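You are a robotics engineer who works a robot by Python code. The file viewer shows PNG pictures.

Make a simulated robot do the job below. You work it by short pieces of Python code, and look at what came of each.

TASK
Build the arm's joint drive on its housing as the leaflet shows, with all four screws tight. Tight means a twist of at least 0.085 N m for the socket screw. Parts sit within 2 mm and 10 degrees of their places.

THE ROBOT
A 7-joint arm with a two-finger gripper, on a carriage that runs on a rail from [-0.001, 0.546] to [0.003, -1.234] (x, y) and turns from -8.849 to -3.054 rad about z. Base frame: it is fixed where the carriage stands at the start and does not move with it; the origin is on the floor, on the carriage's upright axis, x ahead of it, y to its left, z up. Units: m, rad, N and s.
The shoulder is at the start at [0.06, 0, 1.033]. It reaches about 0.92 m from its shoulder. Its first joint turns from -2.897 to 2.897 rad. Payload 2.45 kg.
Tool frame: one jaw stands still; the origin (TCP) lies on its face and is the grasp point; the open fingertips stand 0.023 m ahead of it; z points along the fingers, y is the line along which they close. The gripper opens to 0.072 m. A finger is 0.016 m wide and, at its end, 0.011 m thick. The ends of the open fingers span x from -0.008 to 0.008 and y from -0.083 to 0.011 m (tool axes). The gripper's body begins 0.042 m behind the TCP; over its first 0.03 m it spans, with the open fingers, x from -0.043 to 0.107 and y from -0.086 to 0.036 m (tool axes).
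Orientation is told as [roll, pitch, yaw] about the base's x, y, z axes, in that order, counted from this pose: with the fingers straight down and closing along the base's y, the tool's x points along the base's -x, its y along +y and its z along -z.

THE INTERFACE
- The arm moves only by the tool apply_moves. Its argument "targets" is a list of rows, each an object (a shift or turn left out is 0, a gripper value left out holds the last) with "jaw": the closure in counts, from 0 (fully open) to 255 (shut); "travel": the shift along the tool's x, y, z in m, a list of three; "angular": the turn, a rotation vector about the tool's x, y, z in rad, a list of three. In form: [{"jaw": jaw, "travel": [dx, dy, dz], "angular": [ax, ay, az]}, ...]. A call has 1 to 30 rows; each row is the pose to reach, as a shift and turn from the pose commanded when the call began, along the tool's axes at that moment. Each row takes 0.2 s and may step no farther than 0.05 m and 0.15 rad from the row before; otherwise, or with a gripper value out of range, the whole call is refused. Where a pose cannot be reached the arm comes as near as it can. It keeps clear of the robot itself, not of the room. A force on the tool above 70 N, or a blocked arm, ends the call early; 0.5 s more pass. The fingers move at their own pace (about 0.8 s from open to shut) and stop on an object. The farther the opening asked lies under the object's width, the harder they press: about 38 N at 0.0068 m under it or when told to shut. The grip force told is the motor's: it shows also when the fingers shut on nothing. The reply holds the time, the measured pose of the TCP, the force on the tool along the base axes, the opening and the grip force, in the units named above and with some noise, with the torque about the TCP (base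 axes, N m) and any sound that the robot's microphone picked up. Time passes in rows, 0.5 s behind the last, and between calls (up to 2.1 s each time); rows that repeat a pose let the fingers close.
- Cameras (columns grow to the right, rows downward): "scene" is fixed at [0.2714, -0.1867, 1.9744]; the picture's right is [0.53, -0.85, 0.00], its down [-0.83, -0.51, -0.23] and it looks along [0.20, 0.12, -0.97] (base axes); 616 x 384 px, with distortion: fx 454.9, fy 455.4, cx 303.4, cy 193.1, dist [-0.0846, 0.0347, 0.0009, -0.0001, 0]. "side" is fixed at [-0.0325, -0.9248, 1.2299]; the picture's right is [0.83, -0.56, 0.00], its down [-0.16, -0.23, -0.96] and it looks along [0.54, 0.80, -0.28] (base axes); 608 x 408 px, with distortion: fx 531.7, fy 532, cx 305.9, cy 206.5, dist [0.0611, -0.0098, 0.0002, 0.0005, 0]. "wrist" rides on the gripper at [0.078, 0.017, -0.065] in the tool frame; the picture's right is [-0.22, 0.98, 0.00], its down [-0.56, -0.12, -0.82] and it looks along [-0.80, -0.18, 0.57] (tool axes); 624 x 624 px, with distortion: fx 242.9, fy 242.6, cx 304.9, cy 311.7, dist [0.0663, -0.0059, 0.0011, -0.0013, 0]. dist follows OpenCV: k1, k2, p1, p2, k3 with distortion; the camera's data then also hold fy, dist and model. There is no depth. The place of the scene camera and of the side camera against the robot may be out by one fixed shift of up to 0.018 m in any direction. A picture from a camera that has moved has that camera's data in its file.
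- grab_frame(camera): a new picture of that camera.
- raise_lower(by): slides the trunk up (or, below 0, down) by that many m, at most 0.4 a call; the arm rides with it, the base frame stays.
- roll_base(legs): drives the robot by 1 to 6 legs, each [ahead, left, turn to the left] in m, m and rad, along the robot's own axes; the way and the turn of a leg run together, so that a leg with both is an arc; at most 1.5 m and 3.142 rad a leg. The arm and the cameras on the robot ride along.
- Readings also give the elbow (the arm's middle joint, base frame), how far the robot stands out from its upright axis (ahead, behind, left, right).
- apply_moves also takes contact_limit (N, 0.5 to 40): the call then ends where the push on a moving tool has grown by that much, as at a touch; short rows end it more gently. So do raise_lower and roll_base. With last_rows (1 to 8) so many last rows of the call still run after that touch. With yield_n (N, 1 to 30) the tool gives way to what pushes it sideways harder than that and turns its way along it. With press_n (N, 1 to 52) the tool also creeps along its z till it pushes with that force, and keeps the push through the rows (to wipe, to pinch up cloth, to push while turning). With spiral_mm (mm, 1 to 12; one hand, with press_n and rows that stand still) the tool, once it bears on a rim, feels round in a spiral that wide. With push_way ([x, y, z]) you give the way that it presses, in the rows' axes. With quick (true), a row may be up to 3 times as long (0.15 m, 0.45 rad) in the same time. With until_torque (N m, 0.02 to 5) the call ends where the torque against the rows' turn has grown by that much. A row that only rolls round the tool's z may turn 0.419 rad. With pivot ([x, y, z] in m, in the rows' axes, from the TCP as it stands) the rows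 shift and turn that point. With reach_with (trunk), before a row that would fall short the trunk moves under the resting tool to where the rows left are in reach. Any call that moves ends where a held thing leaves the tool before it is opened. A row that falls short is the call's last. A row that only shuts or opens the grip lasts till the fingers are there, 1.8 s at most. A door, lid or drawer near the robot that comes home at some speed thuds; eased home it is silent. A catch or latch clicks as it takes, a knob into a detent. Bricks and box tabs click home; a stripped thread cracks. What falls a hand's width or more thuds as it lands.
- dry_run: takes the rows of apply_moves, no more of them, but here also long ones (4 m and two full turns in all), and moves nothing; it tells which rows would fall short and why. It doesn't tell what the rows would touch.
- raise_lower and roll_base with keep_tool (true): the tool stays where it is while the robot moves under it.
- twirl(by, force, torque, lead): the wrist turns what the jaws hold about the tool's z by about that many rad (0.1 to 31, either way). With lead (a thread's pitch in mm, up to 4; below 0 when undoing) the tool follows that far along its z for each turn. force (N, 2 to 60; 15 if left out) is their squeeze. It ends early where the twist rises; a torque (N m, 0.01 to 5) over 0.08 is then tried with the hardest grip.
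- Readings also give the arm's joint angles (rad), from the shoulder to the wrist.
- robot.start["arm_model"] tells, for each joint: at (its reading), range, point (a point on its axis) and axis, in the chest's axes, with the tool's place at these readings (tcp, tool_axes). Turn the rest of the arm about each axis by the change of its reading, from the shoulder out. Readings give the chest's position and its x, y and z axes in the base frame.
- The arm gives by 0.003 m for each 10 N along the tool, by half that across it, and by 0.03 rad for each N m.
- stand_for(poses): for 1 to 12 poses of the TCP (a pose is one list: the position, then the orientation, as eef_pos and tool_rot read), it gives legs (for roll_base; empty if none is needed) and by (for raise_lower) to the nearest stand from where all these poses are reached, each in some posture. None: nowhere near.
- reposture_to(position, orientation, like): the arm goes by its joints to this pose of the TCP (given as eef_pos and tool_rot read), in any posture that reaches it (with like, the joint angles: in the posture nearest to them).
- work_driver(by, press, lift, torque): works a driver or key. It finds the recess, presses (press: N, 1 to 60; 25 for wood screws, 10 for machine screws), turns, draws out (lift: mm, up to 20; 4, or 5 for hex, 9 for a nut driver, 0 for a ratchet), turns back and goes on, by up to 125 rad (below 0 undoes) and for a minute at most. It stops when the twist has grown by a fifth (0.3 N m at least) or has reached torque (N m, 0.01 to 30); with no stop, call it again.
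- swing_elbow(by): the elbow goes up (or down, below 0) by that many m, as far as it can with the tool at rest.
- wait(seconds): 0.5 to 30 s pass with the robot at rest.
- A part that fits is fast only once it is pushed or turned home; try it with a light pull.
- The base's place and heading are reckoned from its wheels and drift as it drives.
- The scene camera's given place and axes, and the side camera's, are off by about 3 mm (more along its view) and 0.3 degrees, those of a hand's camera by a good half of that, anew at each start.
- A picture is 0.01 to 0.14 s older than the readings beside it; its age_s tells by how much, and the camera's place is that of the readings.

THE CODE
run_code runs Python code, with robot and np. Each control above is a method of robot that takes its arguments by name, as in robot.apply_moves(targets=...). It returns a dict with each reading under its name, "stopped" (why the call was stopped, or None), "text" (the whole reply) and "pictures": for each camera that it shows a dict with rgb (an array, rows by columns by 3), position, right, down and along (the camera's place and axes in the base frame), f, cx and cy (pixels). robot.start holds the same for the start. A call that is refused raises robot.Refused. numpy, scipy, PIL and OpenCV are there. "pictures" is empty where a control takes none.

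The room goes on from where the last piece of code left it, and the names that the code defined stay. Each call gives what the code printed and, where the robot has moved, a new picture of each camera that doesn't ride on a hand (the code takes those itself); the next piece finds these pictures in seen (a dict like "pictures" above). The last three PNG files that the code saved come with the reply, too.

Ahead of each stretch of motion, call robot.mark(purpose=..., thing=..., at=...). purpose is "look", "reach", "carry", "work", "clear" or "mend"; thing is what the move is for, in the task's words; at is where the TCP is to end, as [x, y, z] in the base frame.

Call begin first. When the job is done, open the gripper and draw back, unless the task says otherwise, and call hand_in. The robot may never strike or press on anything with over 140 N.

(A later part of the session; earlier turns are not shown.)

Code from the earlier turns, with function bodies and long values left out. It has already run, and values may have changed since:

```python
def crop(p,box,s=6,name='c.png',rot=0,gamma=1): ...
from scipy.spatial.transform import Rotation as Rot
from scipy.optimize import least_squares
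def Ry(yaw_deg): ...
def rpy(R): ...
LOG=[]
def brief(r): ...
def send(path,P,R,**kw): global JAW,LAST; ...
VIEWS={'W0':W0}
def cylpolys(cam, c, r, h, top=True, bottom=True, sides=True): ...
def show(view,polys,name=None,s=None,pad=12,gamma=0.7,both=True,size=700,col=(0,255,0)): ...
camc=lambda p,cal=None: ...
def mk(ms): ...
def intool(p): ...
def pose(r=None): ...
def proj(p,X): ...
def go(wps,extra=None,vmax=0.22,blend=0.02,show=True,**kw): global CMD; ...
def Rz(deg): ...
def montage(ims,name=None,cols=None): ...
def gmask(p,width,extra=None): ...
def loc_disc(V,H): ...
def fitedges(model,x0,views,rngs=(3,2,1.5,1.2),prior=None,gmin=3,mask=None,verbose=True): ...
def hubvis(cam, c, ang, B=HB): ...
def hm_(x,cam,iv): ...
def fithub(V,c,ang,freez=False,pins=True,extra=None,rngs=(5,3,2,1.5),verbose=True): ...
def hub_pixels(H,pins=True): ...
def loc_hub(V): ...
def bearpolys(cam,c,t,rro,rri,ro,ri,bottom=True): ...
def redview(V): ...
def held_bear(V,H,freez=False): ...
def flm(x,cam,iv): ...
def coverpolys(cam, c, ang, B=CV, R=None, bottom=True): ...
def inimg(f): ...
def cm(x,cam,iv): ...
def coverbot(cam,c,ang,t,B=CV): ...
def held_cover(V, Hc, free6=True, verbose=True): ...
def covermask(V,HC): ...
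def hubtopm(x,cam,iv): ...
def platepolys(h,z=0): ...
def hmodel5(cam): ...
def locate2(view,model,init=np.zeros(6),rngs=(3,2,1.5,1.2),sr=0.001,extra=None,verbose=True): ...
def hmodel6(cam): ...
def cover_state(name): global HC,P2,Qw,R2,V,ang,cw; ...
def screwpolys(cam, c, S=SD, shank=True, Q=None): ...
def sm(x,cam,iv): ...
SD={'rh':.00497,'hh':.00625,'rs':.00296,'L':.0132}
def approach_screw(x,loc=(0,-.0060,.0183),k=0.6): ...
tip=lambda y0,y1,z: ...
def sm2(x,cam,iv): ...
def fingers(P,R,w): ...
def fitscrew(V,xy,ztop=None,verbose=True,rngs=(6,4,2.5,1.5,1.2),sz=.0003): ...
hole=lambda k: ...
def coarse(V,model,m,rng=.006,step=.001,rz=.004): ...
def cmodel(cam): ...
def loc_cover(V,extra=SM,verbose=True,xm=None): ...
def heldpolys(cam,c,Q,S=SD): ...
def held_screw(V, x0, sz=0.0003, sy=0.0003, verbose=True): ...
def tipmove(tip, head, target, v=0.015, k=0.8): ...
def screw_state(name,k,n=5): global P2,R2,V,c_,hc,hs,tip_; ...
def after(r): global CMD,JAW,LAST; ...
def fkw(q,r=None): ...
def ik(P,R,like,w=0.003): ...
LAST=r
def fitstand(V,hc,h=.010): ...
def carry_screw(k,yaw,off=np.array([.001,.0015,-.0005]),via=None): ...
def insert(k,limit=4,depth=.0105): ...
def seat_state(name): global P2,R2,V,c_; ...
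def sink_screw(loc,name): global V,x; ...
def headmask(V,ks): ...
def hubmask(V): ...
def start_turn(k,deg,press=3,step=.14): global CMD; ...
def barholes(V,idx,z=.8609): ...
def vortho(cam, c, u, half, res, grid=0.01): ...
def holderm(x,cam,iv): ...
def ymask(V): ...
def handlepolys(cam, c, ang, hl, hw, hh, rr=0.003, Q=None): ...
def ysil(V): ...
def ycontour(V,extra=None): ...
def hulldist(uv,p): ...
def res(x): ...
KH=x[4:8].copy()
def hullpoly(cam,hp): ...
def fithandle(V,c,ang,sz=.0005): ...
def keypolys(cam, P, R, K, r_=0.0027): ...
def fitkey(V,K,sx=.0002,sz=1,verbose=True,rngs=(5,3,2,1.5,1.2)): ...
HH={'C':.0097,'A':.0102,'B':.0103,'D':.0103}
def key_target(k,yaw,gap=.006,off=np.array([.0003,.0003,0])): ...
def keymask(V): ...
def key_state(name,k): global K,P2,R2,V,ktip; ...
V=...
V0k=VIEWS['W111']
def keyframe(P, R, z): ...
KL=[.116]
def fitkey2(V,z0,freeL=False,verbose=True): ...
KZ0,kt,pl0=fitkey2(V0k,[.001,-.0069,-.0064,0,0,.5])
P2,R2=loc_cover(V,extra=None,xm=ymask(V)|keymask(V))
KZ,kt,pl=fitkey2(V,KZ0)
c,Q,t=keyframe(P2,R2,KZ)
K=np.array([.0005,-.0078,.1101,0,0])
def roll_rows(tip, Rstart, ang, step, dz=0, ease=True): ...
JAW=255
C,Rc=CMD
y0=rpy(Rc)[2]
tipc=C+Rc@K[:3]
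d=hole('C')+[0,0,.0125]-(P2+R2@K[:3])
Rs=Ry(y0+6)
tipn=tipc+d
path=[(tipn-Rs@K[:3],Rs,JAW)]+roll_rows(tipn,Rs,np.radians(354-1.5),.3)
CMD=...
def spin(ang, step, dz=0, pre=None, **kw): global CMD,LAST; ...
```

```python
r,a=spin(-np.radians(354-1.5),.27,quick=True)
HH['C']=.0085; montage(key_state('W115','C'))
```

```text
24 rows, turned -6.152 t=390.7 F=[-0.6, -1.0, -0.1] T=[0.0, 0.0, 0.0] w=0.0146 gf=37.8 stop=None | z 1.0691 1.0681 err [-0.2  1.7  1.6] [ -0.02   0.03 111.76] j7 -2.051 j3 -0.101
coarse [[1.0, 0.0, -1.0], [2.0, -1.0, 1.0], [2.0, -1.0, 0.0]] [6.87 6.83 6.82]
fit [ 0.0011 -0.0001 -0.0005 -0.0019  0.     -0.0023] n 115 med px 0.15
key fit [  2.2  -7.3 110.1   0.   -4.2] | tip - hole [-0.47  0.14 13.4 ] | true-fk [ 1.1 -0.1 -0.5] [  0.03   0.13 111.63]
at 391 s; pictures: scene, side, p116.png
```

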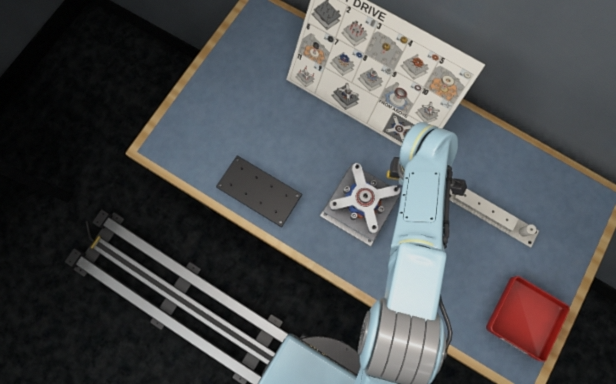

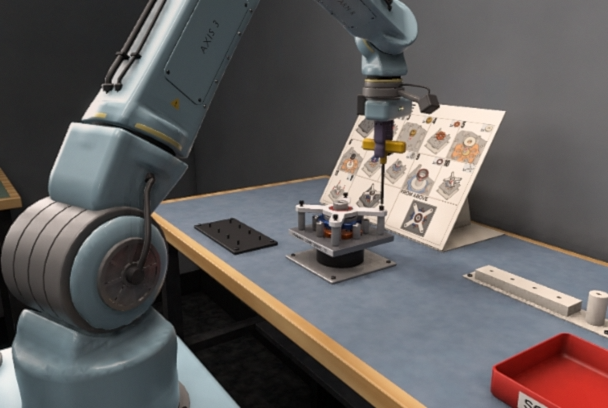

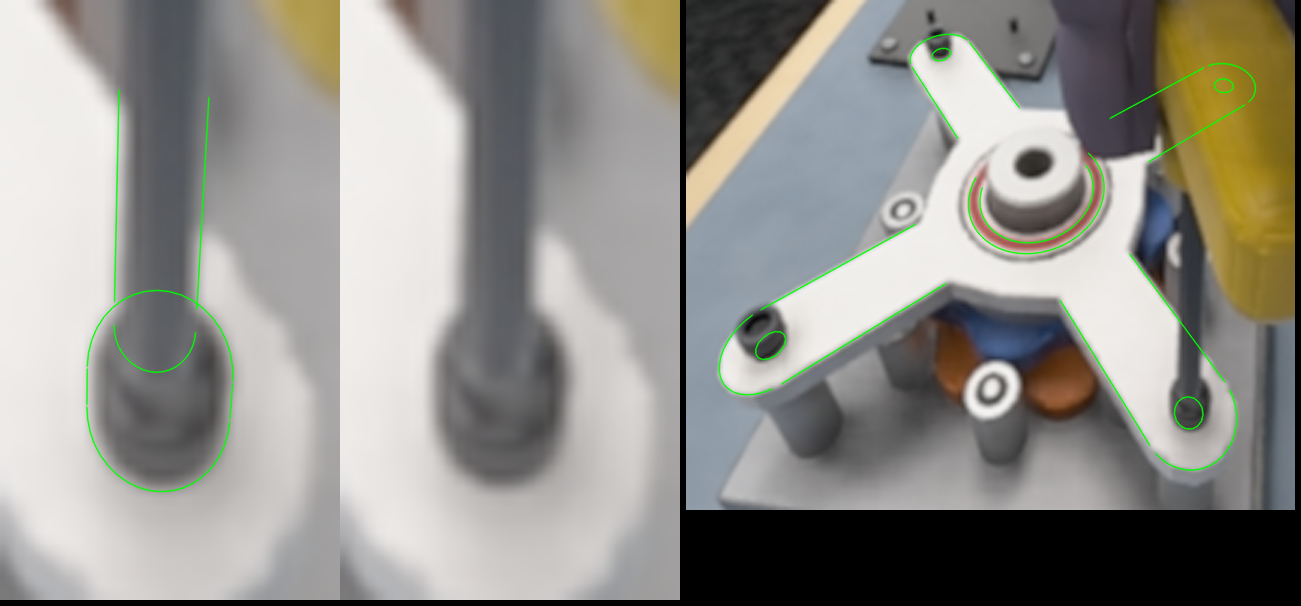

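```python
def engage(k,depth=.0045,bias=(.0003,.0003),limit=4):
    l=hole(k)-ktip; dz=-(l[2]+HH[k]); l[2]=0; l[:2]+=bias; C=CMD[0]; z0=(pose()[0][2]+LAST['eef_pos'][2])/2
    r=go([{'p':C+l+[0,0,-dz*.45],'v':.012,'b':.0005},{'p':C+l+[0,0,-dz-depth],'v':.010}],contact_limit=limit)
    z1=(pose()[0][2]+LAST['eef_pos'][2])/2; print('tip over cover mm',round((ktip[2]-hole(k)[2]+z1-z0)*1000,1)); return r
r=engage('C')
montage(key_state('W116','C')[:1])
```

```text
5 rows t=392.2 F=[-1.0, -0.2, -0.2] T=[0.02, 0.01, -0.04] w=0.0146 gf=38.0 stop=stopped in row 5: the force on the tool changed by as much as was asked; the commanded pose now lies on the row's line, as far along as the tool got | at [ 0.5851 -0.2472  1.0611] [  0.04  -0.07 111.46] err mm [0.03 1.51 3.01]
tip over cover mm 5.5
coarse [[1.0, 0.0, 1.0], [1.0, 0.0, 0.0], [1.0, 1.0, -1.0]] [7.14 7.11 7.11]
fit [ 0.0008  0.0004 -0.0001 -0.0005  0.0001 -0.0021] n 116 med px 0.18
key fit [  1.4  -7.5 110.1  -0.   -4.5] | tip - hole [0.12 0.98 5.84] | true-fk [ 0.8  0.4 -0.1] [  0.06  -0.04 111.34]
at 392 s; pictures: scene, side, p117.png
```

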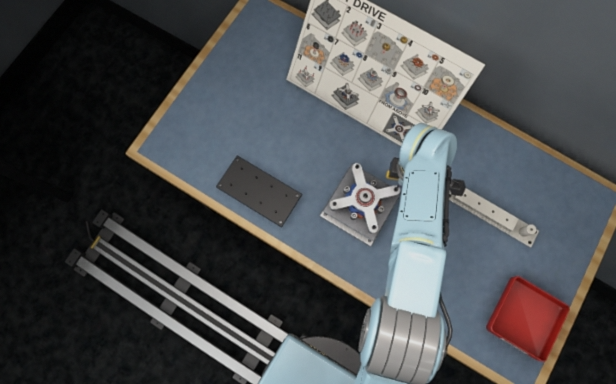

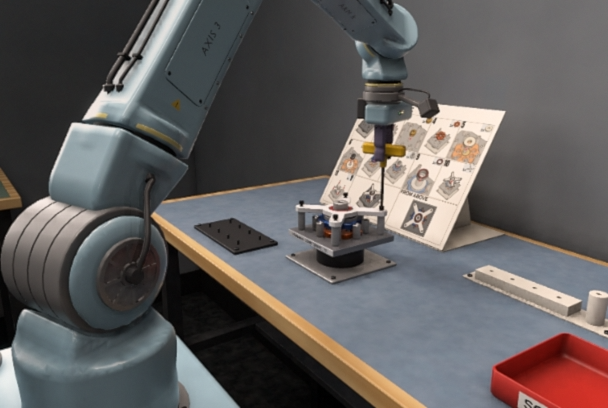

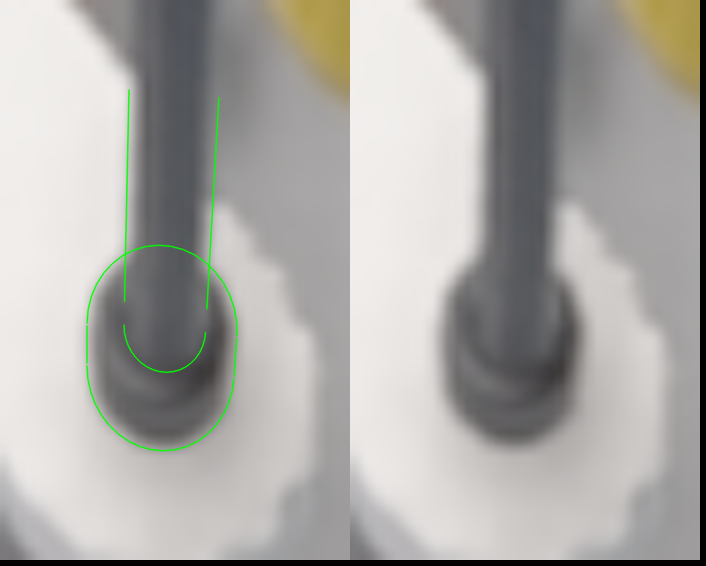

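```python
robot.mark(purpose='work',thing='socket screw',at=(pose()[0]-[0,0,.002]).round(4).tolist())
r,a=spin(np.radians(300),.185,dz=.0009,pre=[{'travel':[0,0,.0012]}],quick=True,until_torque=.08)
montage(key_state('W117','C'))
```

```text
Traceback (most recent call last):
  File "code179", line 2, in <module>
    r,a=spin(np.radians(300),.185,dz=.0009,pre=[{'travel':[0,0,.0012]}],quick=True,until_torque=.08)
        ~~~~^^^^^^^^^^^^^^^^^^^^^^^^^^^^^^^^^^^^^^^^^^^^^^^^^^^^^^^^^^^^^^^^^^^^^^^^^^^^^^^^^^^^^^^^
  File "code176", line 6, in spin
    r=robot.apply_moves(targets=rows,pivot=K[:3].tolist(),**kw); LAST=r; LOG.append(r['text'])
Refused: the rows must be a list of 1 to 30 entries
at 392 s; pictures: none, as the robot has not moved
```

```python
r,a=spin(np.radians(300),.195,dz=.0009,pre=[{'travel':[0,0,.0012]}],quick=True,until_torque=.08)
montage(key_state('W117','C'))
```

```text
29 rows, turned 5.236 t=399.4 F=[-2.6, -1.0, 3.8] T=[-0.08, 0.21, 0.01] w=0.0146 gf=37.4 stop=None | z 1.0608 1.0601 err [-0.3  1.1  1.7] [  0.57  -0.25 171.54] j7 2.197 j3 -1.538
coarse [[1.0, 1.0, 0.0], [2.0, 1.0, 1.0], [1.0, 1.0, -1.0]] [6.24 6.22 6.22]
fit [ 0.0014  0.001   0.0002 -0.0004  0.0002 -0.0013] n 75 med px 0.15
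key fit [  0.8  -7.5 110.1  -0.   -3.5] | tip - hole [-0.24  0.11  5.68] | true-fk [1.4 1.  0.2] [  0.59  -0.26 171.47]
at 399 s; pictures: scene, side, p118.png
```

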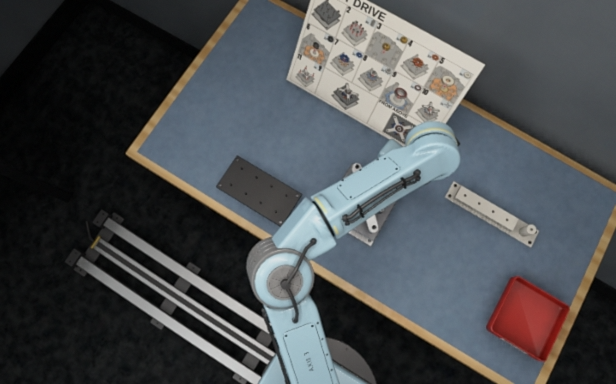

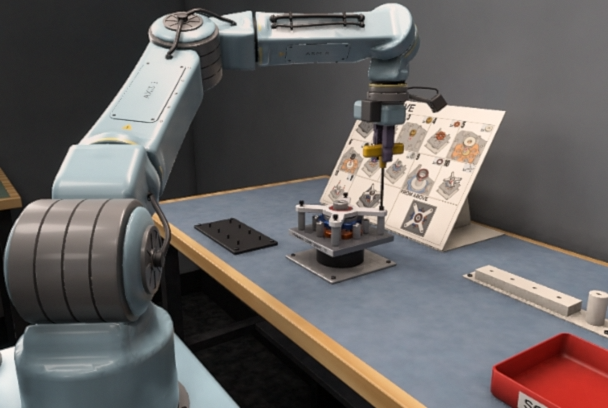

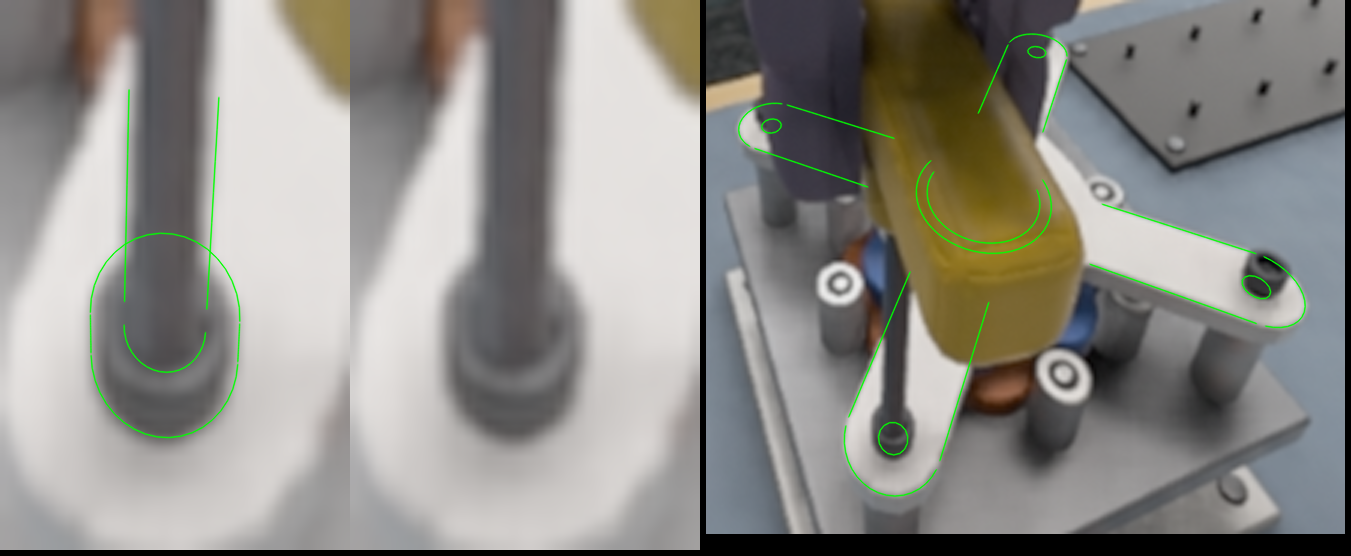

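```python
def back(deg=300,lift=.0075):
    return spin(-np.radians(deg),.29,pre=[{'travel':[0,0,-lift*.45]},{'travel':[0,0,-lift*.9]},{'travel':[0,0,-lift]}],quick=True)
r,a=back(301.5); HH['C']=.0077
ims=key_state('W118','C')
def headh(V,k,h0):
    m=gmask(V,V['width'])|ymask(V)|keymask(V); hc=hole(k)
    f=lambda x,cam,iv:screwpolys(cam,hc+[x[1],x[2],x[0]],dict(SD,rh=x[3]),shank=False)
    return fitedges(f,[h0,0,0,.0047],[V],mask=mk([m]),rngs=(3,2,1.5,1.2),gmin=2,prior=lambda y:y[1:3]/.00003,verbose=False)
for n in('W113','W115','W118'): print(n,[ (k,round(headh(VIEWS[n],k,HH[k])[0]*1000,1)) for k in 'CB'])
montage(ims[:1])
```

```text
23 rows, turned -5.262 t=404.4 F=[-0.4, -0.2, -0.4] T=[0.01, 0.0, -0.01] w=0.0146 gf=37.1 stop=None | z 1.0655 1.0661 err [-0.4  0.8 -1.1] [ -0.14   0.13 113.13] j7 -2.058 j3 -0.077
coarse [[1.0, 0.0, 1.0], [1.0, 1.0, 0.0], [2.0, -1.0, 3.0]] [7.11 7.1  7.07]
fit [ 0.0011  0.0003  0.0006 -0.0008  0.0006 -0.002 ] n 115 med px 0.14
key fit [  2.2  -7.2 110.1   0.   -3.7] | tip - hole [ 0.39 -0.12 10.87] | true-fk [1.1 0.3 0.6] [ -0.09   0.16 113.02]
W113 [('C', np.float64(9.2)), ('B', np.float64(10.3))]
W115 [('C', np.float64(8.5)), ('B', np.float64(10.3))]
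W118 [('C', np.float64(7.7)), ('B', np.float64(10.4))]
at 404 s; pictures: scene, side, p119.png
```

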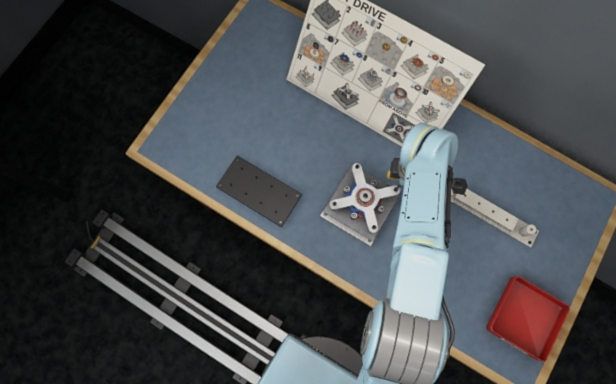

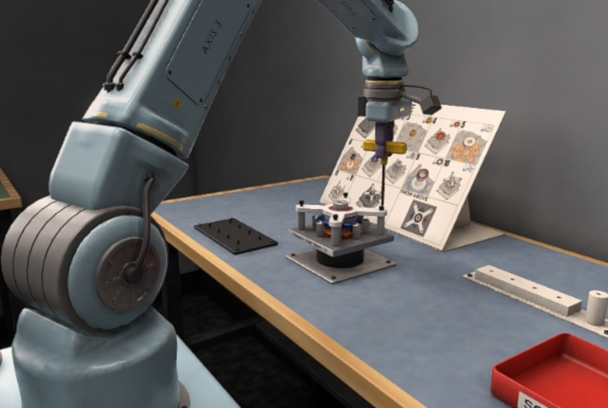

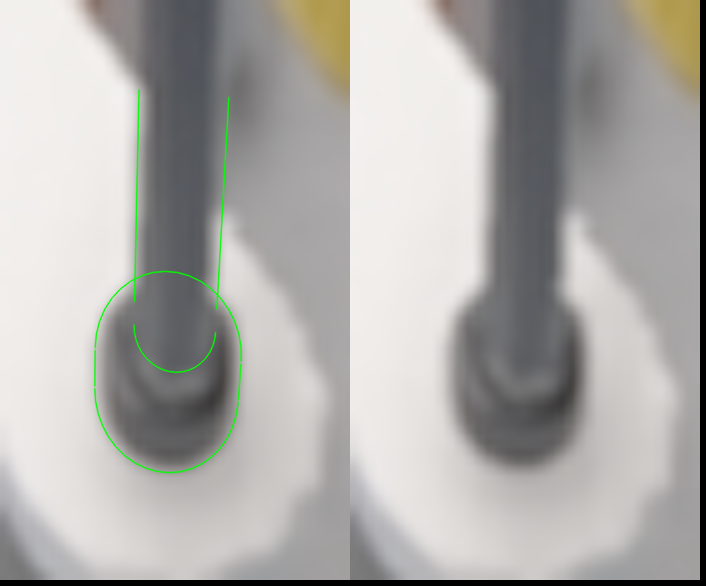

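```python
def zz(): return (pose()[0][2]+LAST['eef_pos'][2])/2
def engage(k,depth=.0040,bias=(0,0),limit=4):
    l=hole(k)-ktip; dz=-(l[2]+HH[k]); l[2]=0; l[:2]=l[:2]*.8+bias; C=CMD[0]; z0=zz()
    r=go([{'p':C+l+[0,0,-dz*.45],'v':.012,'b':.0005},{'p':C+l+[0,0,-dz-depth],'v':.011}],contact_limit=limit)
    h=ktip[2]-hole(k)[2]+zz()-z0; print('tip over cover mm',round(h*1000,1),'in socket',round((HH[k]-h)*1000,1)); return r,HH[k]-h
r,dep=engage('C')
if dep>.0015:
    r,a=spin(np.radians(300),.195,dz=.0009,pre=[{'travel':[0,0,.0010 if r['stopped'] else 0.0]}],quick=True,until_torque=.08)
    HH['C']-=a/2/np.pi*.001
```

```text
4 rows t=405.6 F=[0.8, 0.3, 0.3] T=[-0.01, 0.0, 0.02] w=0.0146 gf=38.5 stop=stopped in row 4: the force on the tool changed by as much as was asked; the commanded pose now lies on the row's line, as far along as the tool got | at [ 0.5844 -0.2496  1.0642] [ -0.21   0.17 112.9 ] err mm [-0.37 -0.78  4.82]
tip over cover mm 8.8 in socket -1.1
at 406 s; pictures: scene, side
```

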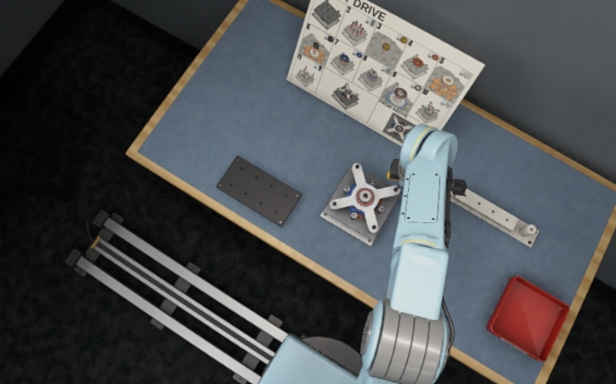

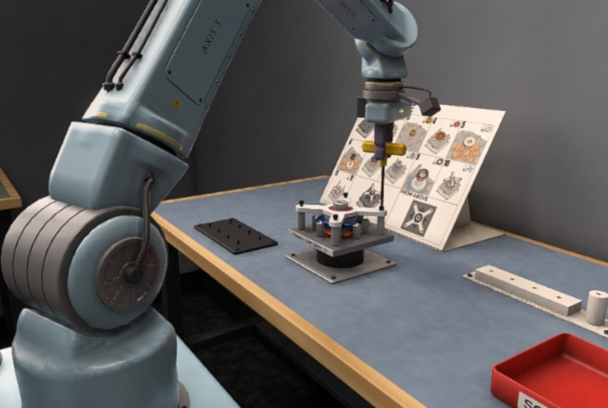

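```python
ims=key_state('W119','C')
box=(282,148,308,182)
montage([ims[0]]+[crop(VIEWS[n],box,16,None,rot=2,gamma=.8) for n in('W116','W119')])
```

```text
coarse [[0.0, 1.0, 0.0], [1.0, 0.0, 2.0], [0.0, 2.0, -1.0]] [7.13 7.05 7.  ]
fit [ 0.0002  0.0011 -0.0001 -0.001   0.0006 -0.0024] n 115 med px 0.15
key fit [  0.8  -7.7 110.1   0.   -7.7] | tip - hole [-0.67 -0.86  8.87] | true-fk [ 0.2  1.1 -0.1] [ -0.15   0.21 112.76]
at 406 s; pictures: p120.png
```

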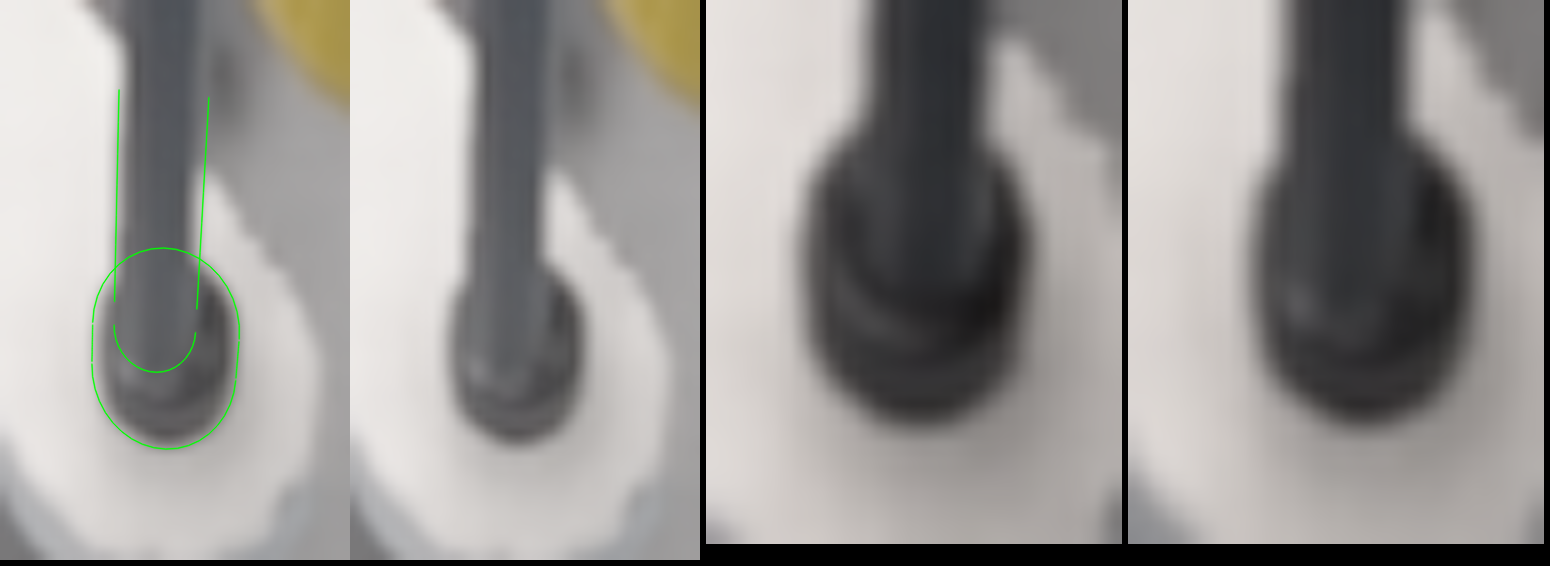

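```python
K[0]=.0010; K[1]=-.0077; ktip=P2+R2@K[:3]; print((ktip-hole('C'))*1000)
l=hole('C')-ktip; l[2]=0; C=CMD[0]; z0=zz()
r=go([{'p':C+l*1.1,'v':.005,'b':.0002},{'p':C+l*1.1+[0,0,-.005],'v':.008}],contact_limit=4)
h=ktip[2]-hole('C')[2]+zz()-z0; print('tip over cover',h*1000)
montage(key_state('W120','C')[:1])
```

```text
[-0.5662 -1.3624  8.8677]
5 rows t=406.8 F=[0.3, -0.1, 2.5] T=[0.0, 0.01, -0.01] w=0.0146 gf=38.1 stop=None | at [ 0.5845 -0.2476  1.0599] [ -0.12   0.14 112.94] err mm [-0.89 -0.23  0.74]
tip over cover 5.036829376185548
coarse [[1.0, 1.0, 0.0], [2.0, 0.0, 1.0], [2.0, 0.0, 2.0]] [7.19 7.08 7.08]
fit [ 0.001   0.0007  0.0003 -0.0008 -0.0001 -0.0024] n 113 med px 0.16
key fit [  1.1  -7.4 110.1  -0.   -2.6] | tip - hole [0.26 0.29 5.01] | true-fk [1.  0.7 0.3] [ -0.11   0.18 112.8 ]
at 407 s; pictures: scene, side, p121.png
```

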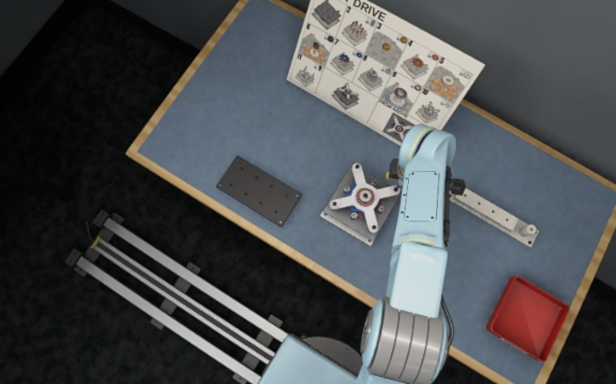

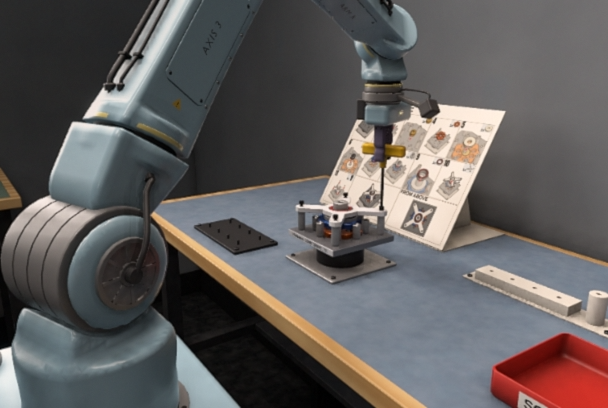

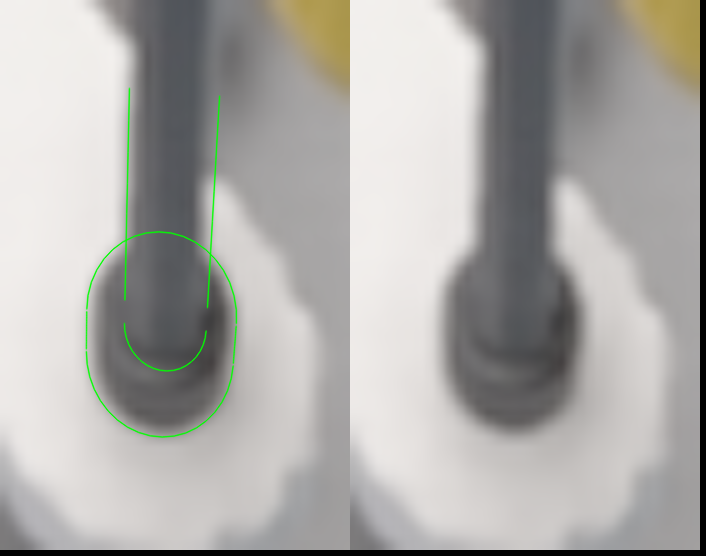

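```python
def stroke(k,deg=300,step=.195,tq=.08,pre=0):
    r,a=spin(np.radians(deg),step,dz=deg/360*.001,pre=[{'travel':[0,0,pre]}] if pre else None,quick=step>.145,until_torque=tq); HH[k]-=a/2/np.pi*.001; return r,a
def reenter(k,deg=300,lift=.0075):
    z0=zz(); c0=CMD[0][2]; back(deg,lift); C=CMD[0]
    r=go([{'p':np.r_[C[:2],c0+.0003],'v':.012}],contact_limit=4); print('z against before mm',round((zz()-z0)*1000,1)); return r,zz()-z0
r,a=stroke('C')
if not r['stopped']:
    r,dz=reenter('C')
    montage(key_state('W121','C')[:1]); print('head',headh(V,'C',HH['C'])*1000,HH['C'])
```

```text
28 rows, turned 5.236 t=414.0 F=[-1.4, -1.4, -0.4] T=[-0.2, 0.17, 0.0] w=0.0146 gf=37.9 stop=None | z 1.06 1.0597 err [0.9 1.1 1.6] [  0.68  -0.53 173.07] j7 2.199 j3 -1.506
23 rows, turned -5.236 t=419.2 F=[0.0, -0.1, -0.1] T=[0.01, 0.02, 0.02] w=0.0146 gf=38.0 stop=None | z 1.0645 1.0642 err [ 0.9  1.4 -1.4] [  0.39   0.14 113.33] j7 -2.051 j3 -0.049
4 rows t=420.4 F=[0.1, -0.9, 0.5] T=[-0.1, 0.06, -0.01] w=0.0146 gf=37.9 stop=None | at [ 0.5863 -0.2469  1.0601] [  0.34   0.24 113.1 ] err mm [0.91 0.45 1.47]
z against before mm -0.1
coarse [[0.0, 0.0, 0.0], [0.0, 1.0, -1.0], [1.0, -1.0, 2.0]] [7.12 7.01 6.99]
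fit [ 0.0002  0.0003 -0.0002 -0.002   0.0012 -0.0017] n 118 med px 0.16
key fit [  0.9  -7.1 110.1  -0.    0.4] | tip - hole [ 0.4  -0.04  4.64] | true-fk [ 0.2  0.3 -0.2] [  0.45   0.32 113.01]
head [7.0703 0.0002 0.     4.7436] 0.006866666666666667
at 420 s; pictures: scene, side, p122.png
```

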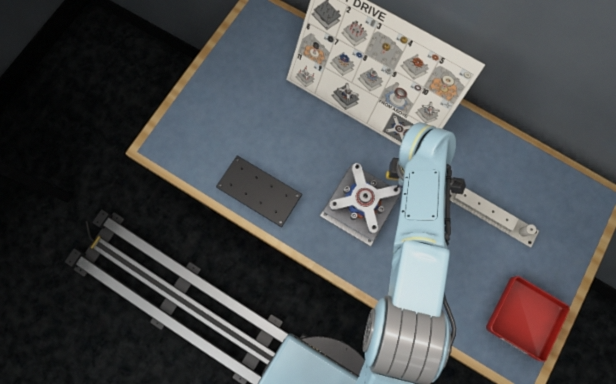

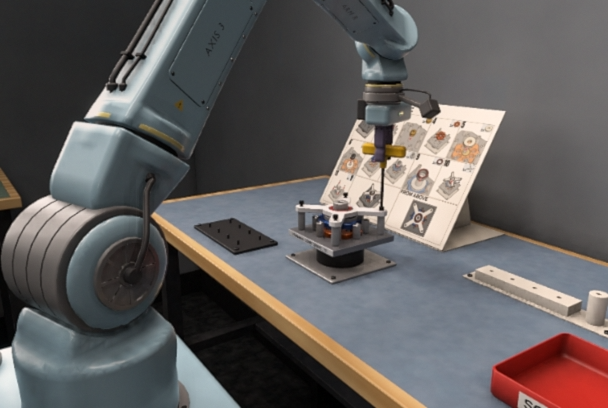

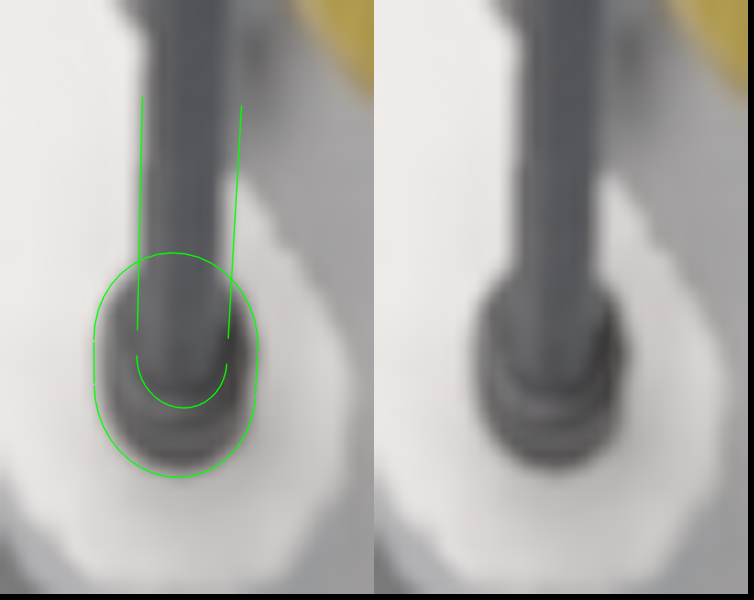

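```python
def slow(k,total,step=.08,tq=.08,press=4):
    done=0
    while done<total-1e-6:
        a_=min(total-done,step*28.9); r,a=spin(a_,step,until_torque=tq,press_n=press); done+=a; HH[k]-=a/2/np.pi*.001
        if r['stopped']: print(r['text'].split('chest axes')[1].split('\n',1)[1]); break
    return r,done
r,done=slow('C',np.radians(300),step=.092); print(done,HH['C'])
```

```text
30 rows, turned 2.659 t=427.1 F=[0.2, -1.7, 4.0] T=[-0.24, 0.11, -0.03] w=0.0146 gf=37.9 stop=None | z 1.0591 1.0585 err [ 0.3 -0.   1.2] [ -0.58  -0.16 -39.46] j7 0.283 j3 -0.674
30 rows, turned 0.766 t=429.7 F=[0.0, -0.3, 0.7] T=[-0.06, -0.04, 0.03] w=0.0146 gf=37.9 stop=stopped in row 11: the torque grew by the amount asked; the commanded pose is now the measured one | z 1.0589 1.0575 err [ 0.3 -0.1  1.2] [ -0.29  -0.32 -83.35] j7 0.908 j3 -0.874
stopped in row 11: the torque grew by the amount asked; the commanded pose is now the measured one
3.4247817425340292 0.006321595723331501
at 430 s; pictures: scene, side
```

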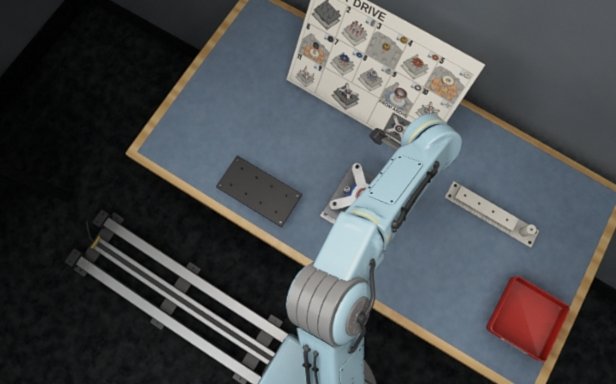

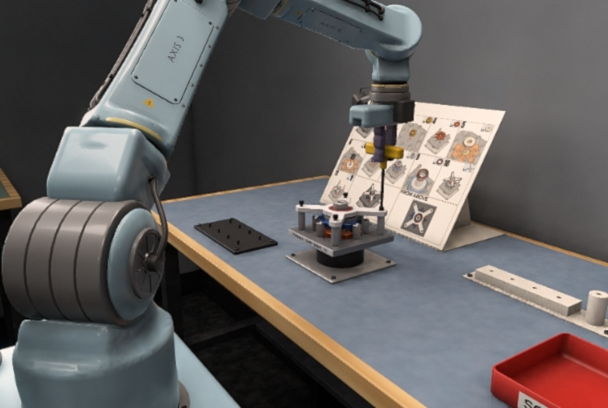

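```python
def twist():
    P,R=pose(); r_=R@K[:3]; return LAST['ft_torque'][2]-np.cross(r_,LAST['ft_force'])[2]
for i in range(3):
    r,a=spin(.05,.0125,dz=.0003 if i==0 else 0,until_torque=.16); print('   twist',round(twist(),3))
    if r['stopped'] or twist()>.11: break
print(r['text'])
```

```text
5 rows, turned 0.05 t=430.9 F=[-0.6, 0.3, 0.2] T=[0.14, 0.03, 0.02] w=0.0146 gf=38.1 stop=None | z 1.0592 1.0584 err [ 1.6 -1.   1.8] [ -0.56   0.03 -85.79] j7 0.935 j3 -0.881
   twist 0.022
5 rows, turned 0.05 t=432.9 F=[-1.0, 0.0, -0.5] T=[0.02, -0.03, 0.12] w=0.0146 gf=38.0 stop=None | z 1.0592 1.0593 err [ 0.4 -0.6  1.8] [ -0.3   -0.26 -88.93] j7 0.984 j3 -0.901
   twist 0.12
time_s: 432.9
eef_pos: [0.6019, -0.2447, 1.0593]
tool_rot: [-0.006, -0.005, -1.554]
ft_force: [-1.0, 0.0, -0.5]
ft_torque: [0.02, -0.03, 0.12]
width: 0.0146
finger_force: 38.0
joint angles: [-0.813, 0.754, -0.901, 1.415, 0.157, 1.501, 0.984]
elbow: [0.2865, -0.2245, 1.3101]
joints allow a turn about the tool's z of: [3.316, -4.712]
trunk travel left (down, up): [-0.514, 0.076]
robot x, y, heading: [0.0023, -0.4198, 0.004]
stands out: [0.665, 0.228, 1.175, 1.026]
chest position: [0.001, -0.4185, 1.0306]
chest axes: [[1.0, 0.0039, 0.0], [-0.0039, 1.0, 0.0], [0.0, 0.0, 1.0]]
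at 433 s; pictures: scene, side
```

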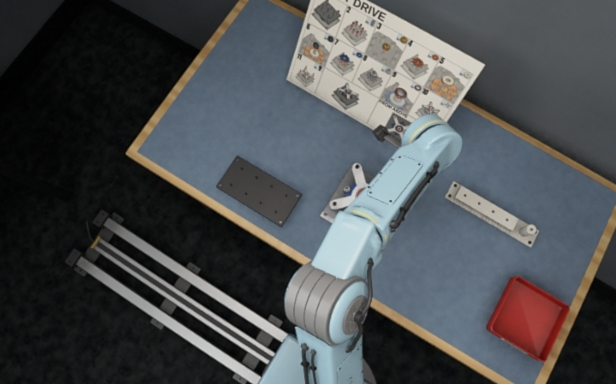

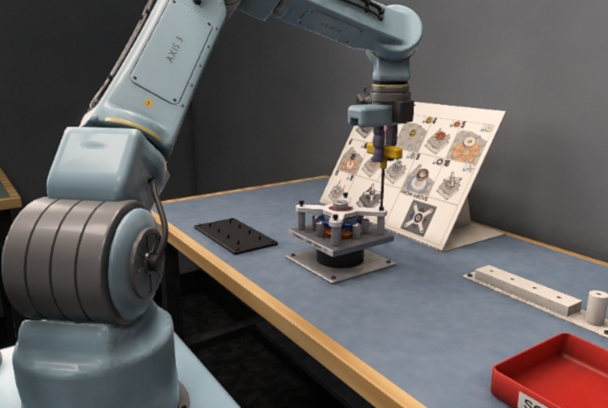

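```python
g=robot.grab_frame(camera='wrist'); print([k for k in g.keys()])
def mean_twist(n=8):
    o=[]
    for i in range(n):
        g=robot.grab_frame(camera='wrist')
        if 'ft_torque' not in g: g=robot.wait(seconds=.5)
        o.append(np.r_[g['ft_force'],g['ft_torque']])
    o=np.array(o); m=o.mean(0); t=m[5]-np.cross(pose()[1]@K[:3],m[:3])[2]; print('   Tz',o[:,5].round(2).tolist(),'F',m[:3].round(1),'twist',round(t,3)); return t
mean_twist()
```

```text
['stopped', 'text', 'taken', 'pictures']
   Tz [0.12, 0.09, 0.05, 0.08, 0.06, 0.06, 0.07, 0.03] F [-0.4 -0.2  0.2] twist 0.068
at 437 s; pictures: scene, side
```

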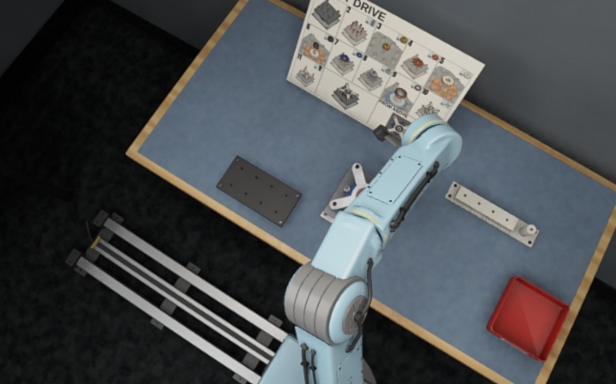

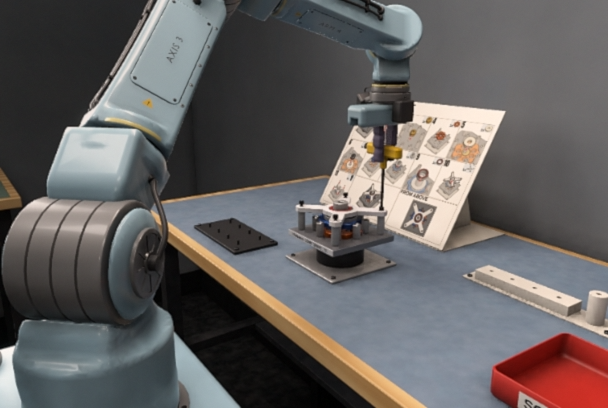

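```python
for i in range(4):
    r,a=spin(.08,.02,dz=.0003 if i==0 else 0,until_torque=.15); print('   twist',round(twist(),3))
    if r['stopped'] or twist()>.145: break
mean_twist(3)
```

```text
5 rows, turned 0.08 t=438.6 F=[0.0, -0.8, 1.0] T=[-0.01, 0.05, 0.15] w=0.0146 gf=38.2 stop=None | z 1.0588 1.0593 err [0.3 0.2 1.7] [ -0.14  -0.52 -93.5 ] j7 1.052 j3 -0.925
   twist 0.144
5 rows, turned 0.08 t=439.7 F=[0.1, -0.1, -0.5] T=[0.04, -0.11, 0.19] w=0.0146 gf=37.9 stop=None | z 1.059 1.0589 err [ 0.2 -0.1  1.9] [ -0.13  -0.44 -97.9 ] j7 1.112 j3 -0.946
   twist 0.189
   Tz [0.15, 0.14, 0.13] F [ 0.1 -0.4 -0.7] twist 0.137
at 441 s; pictures: scene, side
```

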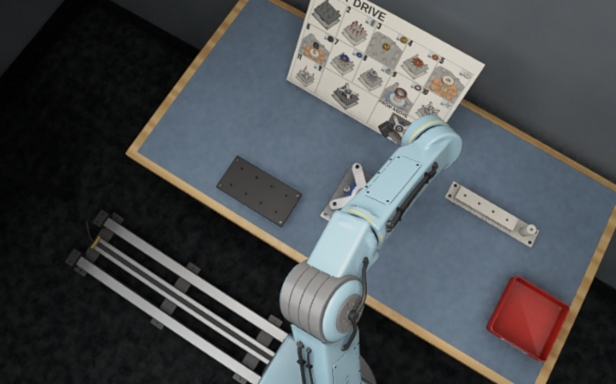

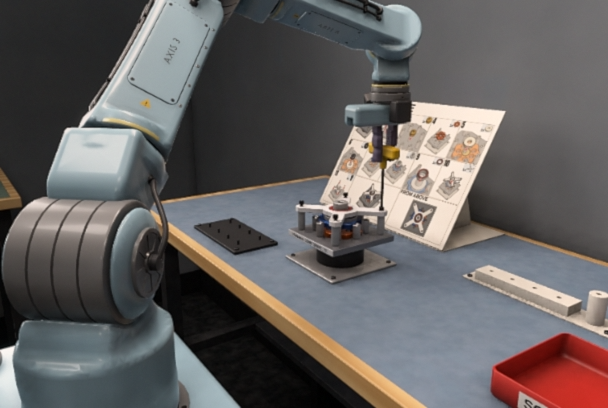

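```python
def hop(k,dyaw,gap=.0025,off=np.array([.0005,.0005,0]),ztop=.972,n=20):
    global CMD
    C,Rc=CMD; t0=C+Rc@K[:3]; y0=rpy(Rc)[2]; t1=hole(k)+[0,0,HH[k]+gap]-off; path=[]
    add=lambda t,y,Rr=None:path.append((t-(Ry(y) if Rr is None else Rr)@K[:3],Ry(y) if Rr is None else Rr,JAW))
    add(t0+[0,0,.0005],0,Rz(3)@Rc); add(t0+[0,0,.004],0,Rz(3.5)@Rc); add(t0+[0,0,.010],0,Rz(4)@Rc)
    zs=t0[2]+.010; ss=lambda u:np.clip(u,0,1)**2*(3-2*np.clip(u,0,1))
    for i in range(1,n+1):
        u=i/n; t=t0+(t1-t0)*ss((u-.08)/.82); t[2]=zs+(ztop-zs)*ss(u/.25)+(t1[2]+.007-ztop)*ss((u-.8)/.2)
        w=np.r_[.4,.8,np.ones(n-4),.7,.3]; add(t,y0+4+(dyaw-4)*w[:i].sum()/w.sum())
    for dz_ in(.004,.0018,0): add(t1+[0,0,dz_],y0+dyaw)
    robot.mark(purpose='carry',thing='hex key',at=path[-1][0].round(4).tolist())
    r=send(path,C,Rc,quick=True); CMD=(path[-1][0],path[-1][1]); print(len(path),brief(r),((pose()[0]-CMD[0])*1000).round(1),rpy(pose()[1]).round(2),r['joint angles']); return r
HH['C']=.0062; HH['A']=.0103; print(rpy(CMD[1]),CMD[0]-pose()[0])
r=hop('A',165-rpy(CMD[1])[2])
ims=key_state('W122','A'); print([(k,round(headh(V,k,HH[k])[0]*1000,1)) for k in 'A'])
montage(ims)
```

```text
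[  0.       0.     -98.2522] [-0.0002  0.0001 -0.0019]
26 t=446.8 F=[0.0, -0.2, 0.1] T=[0.05, 0.0, -0.01] w=0.0146 gf=37.9 stop=None [ 0.4 -1.7  0.5] [  0.37  -0.27 164.94] [-0.422, 0.442, 0.19, 1.667, -0.435, 1.234, -2.574]
coarse [[1.0, 1.0, 2.0], [1.0, 1.0, 1.0], [1.0, 1.0, 3.0]] [5.76 5.73 5.67]
fit [ 0.0009  0.0012  0.0004  0.0013  0.     -0.0024] n 66 med px 0.25
key fit [  0.8  -7.8 110.1  -0.   -6.4] | tip - hole [ 0.2  -1.45 13.58] | true-fk [0.9 1.2 0.4] [  0.3   -0.29 164.8 ]
[('A', np.float64(10.4))]
at 447 s; pictures: scene, side, p123.png
```

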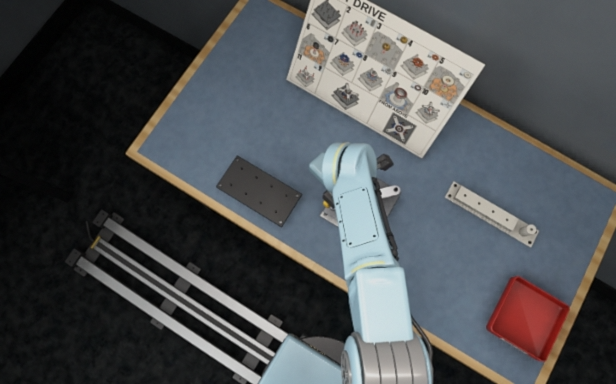

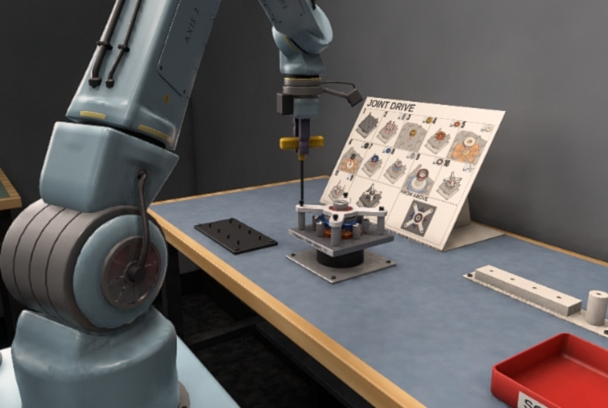

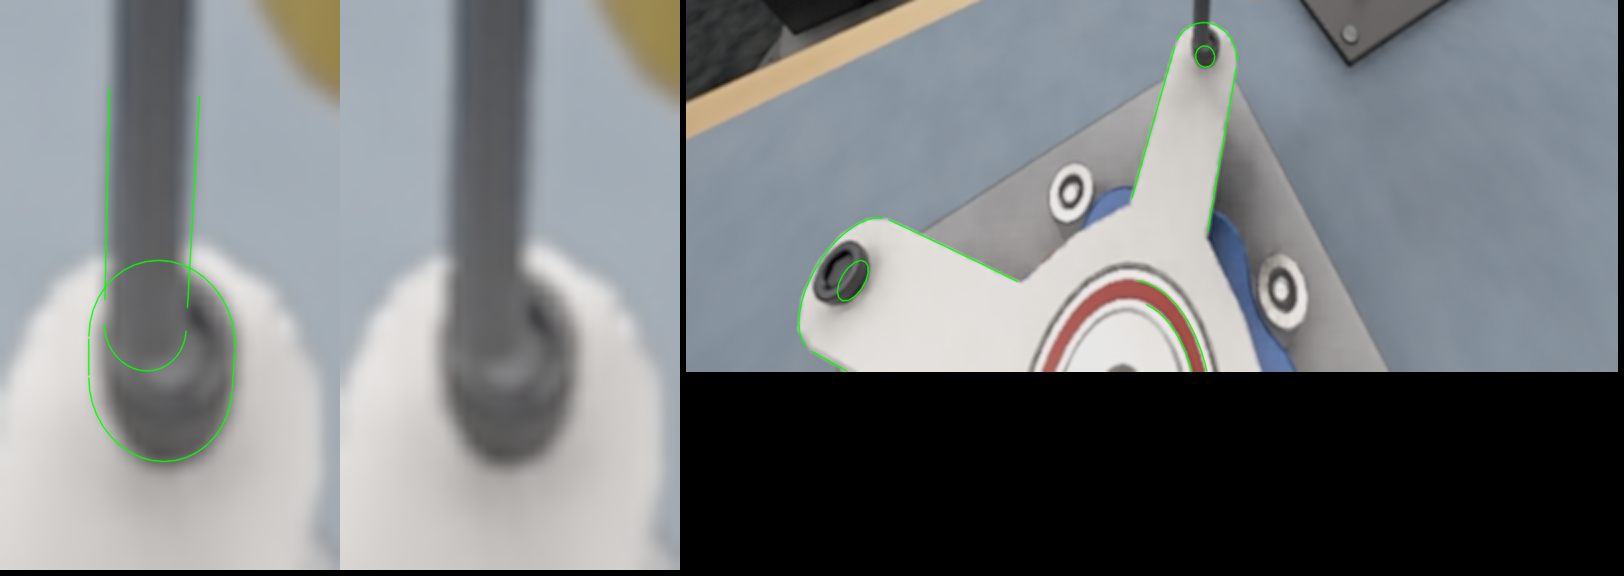

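```python
def centre_tip(k,name,gap=.0008,bias=(0,0)):
    l=hole(k)-ktip; dz=l[2]+HH[k]+gap; l[2]=0; l[:2]+=bias
    r=go([{'p':CMD[0]+l+[0,0,min(dz,0)],'v':.008}]); return key_state(name,k)
ims=centre_tip('A','W123',bias=(0,.0002)); montage(ims[:1])
```

```text
2 rows t=447.5 F=[0.5, 0.3, -1.2] T=[0.02, 0.04, 0.03] w=0.0146 gf=38.5 stop=None | at [ 0.4854 -0.1482  1.0676] [  0.28  -0.15 165.12] err mm [ 0.31 -0.52  2.09]
coarse [[1.0, 0.0, 1.0], [1.0, 0.0, 2.0], [1.0, 0.0, 0.0]] [5.77 5.74 5.67]
fit [ 0.0009  0.0003  0.0005 -0.0001 -0.0001 -0.0032] n 65 med px 0.17
key fit [  2.7  -7.  110.1  -0.    0.8] | tip - hole [ 0.14  0.45 12.86] | true-fk [0.9 0.3 0.5] [  0.29  -0.14 164.94]
at 448 s; pictures: scene, side, p124.png
```

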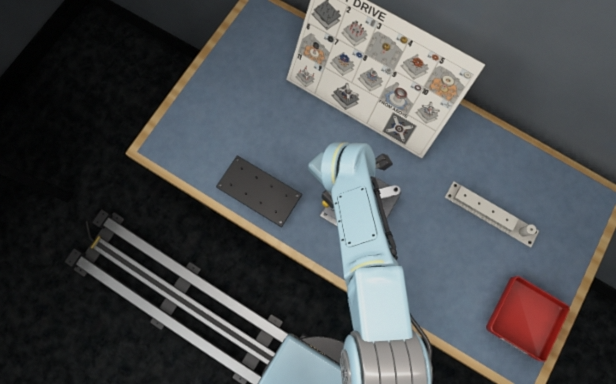

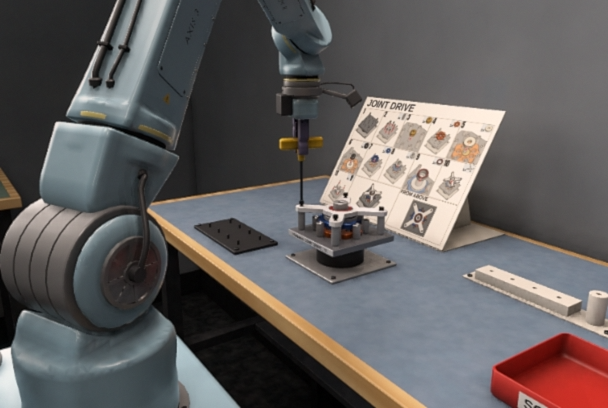

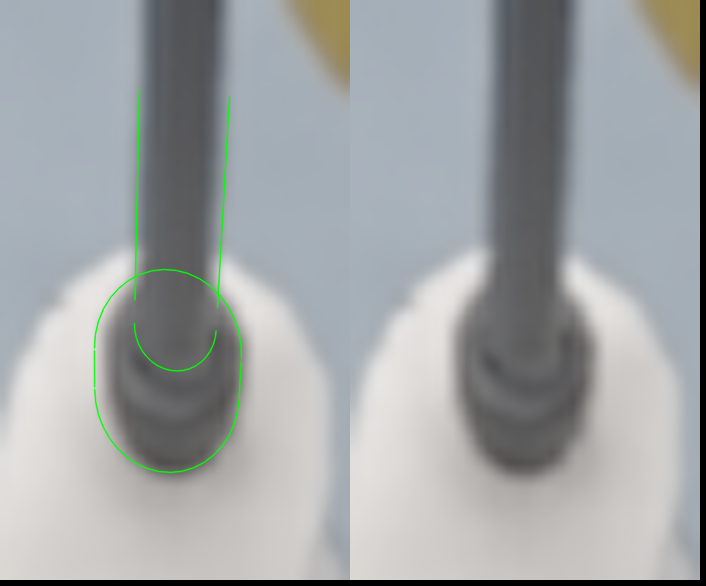

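```python
def find_hex(k,deg=75):
    z0=zz(); h0=ktip[2]-hole(k)[2]; robot.mark(purpose='work',thing='socket screw',at=(pose()[0]-[0,0,.009]).round(4).tolist())
    r,a=spin(np.radians(deg),.065,press_n=3.5,until_torque=.1); h=h0+zz()-z0; print('tip over cover',round(h*1000,1),'in socket',round((HH[k]-h)*1000,1)); return HH[k]-h
dep=find_hex('A')
montage(key_state('W124','A')[:1])
```

```text
22 rows, turned 1.309 t=452.3 F=[0.5, -0.9, 1.8] T=[-0.14, -0.14, -0.04] w=0.0146 gf=38.0 stop=None | z 1.0645 1.066 err [ 1.2 -0.4  1. ] [ 0.4   0.9  90.07] j7 -1.349 j3 -0.07
tip over cover 10.7 in socket -0.4
coarse [[0.0, 1.0, 2.0], [1.0, 1.0, 1.0], [1.0, 1.0, 0.0]] [5.76 5.75 5.72]
fit [ 0.0006  0.0013  0.0008  0.0017 -0.0002 -0.0023] n 76 med px 0.16
key fit [  1.2  -7.6 110.1   0.   -6. ] | tip - hole [ 0.36  0.46 10.08] | true-fk [0.6 1.3 0.8] [ 0.39  0.8  89.94]
at 452 s; pictures: scene, side, p125.png
```

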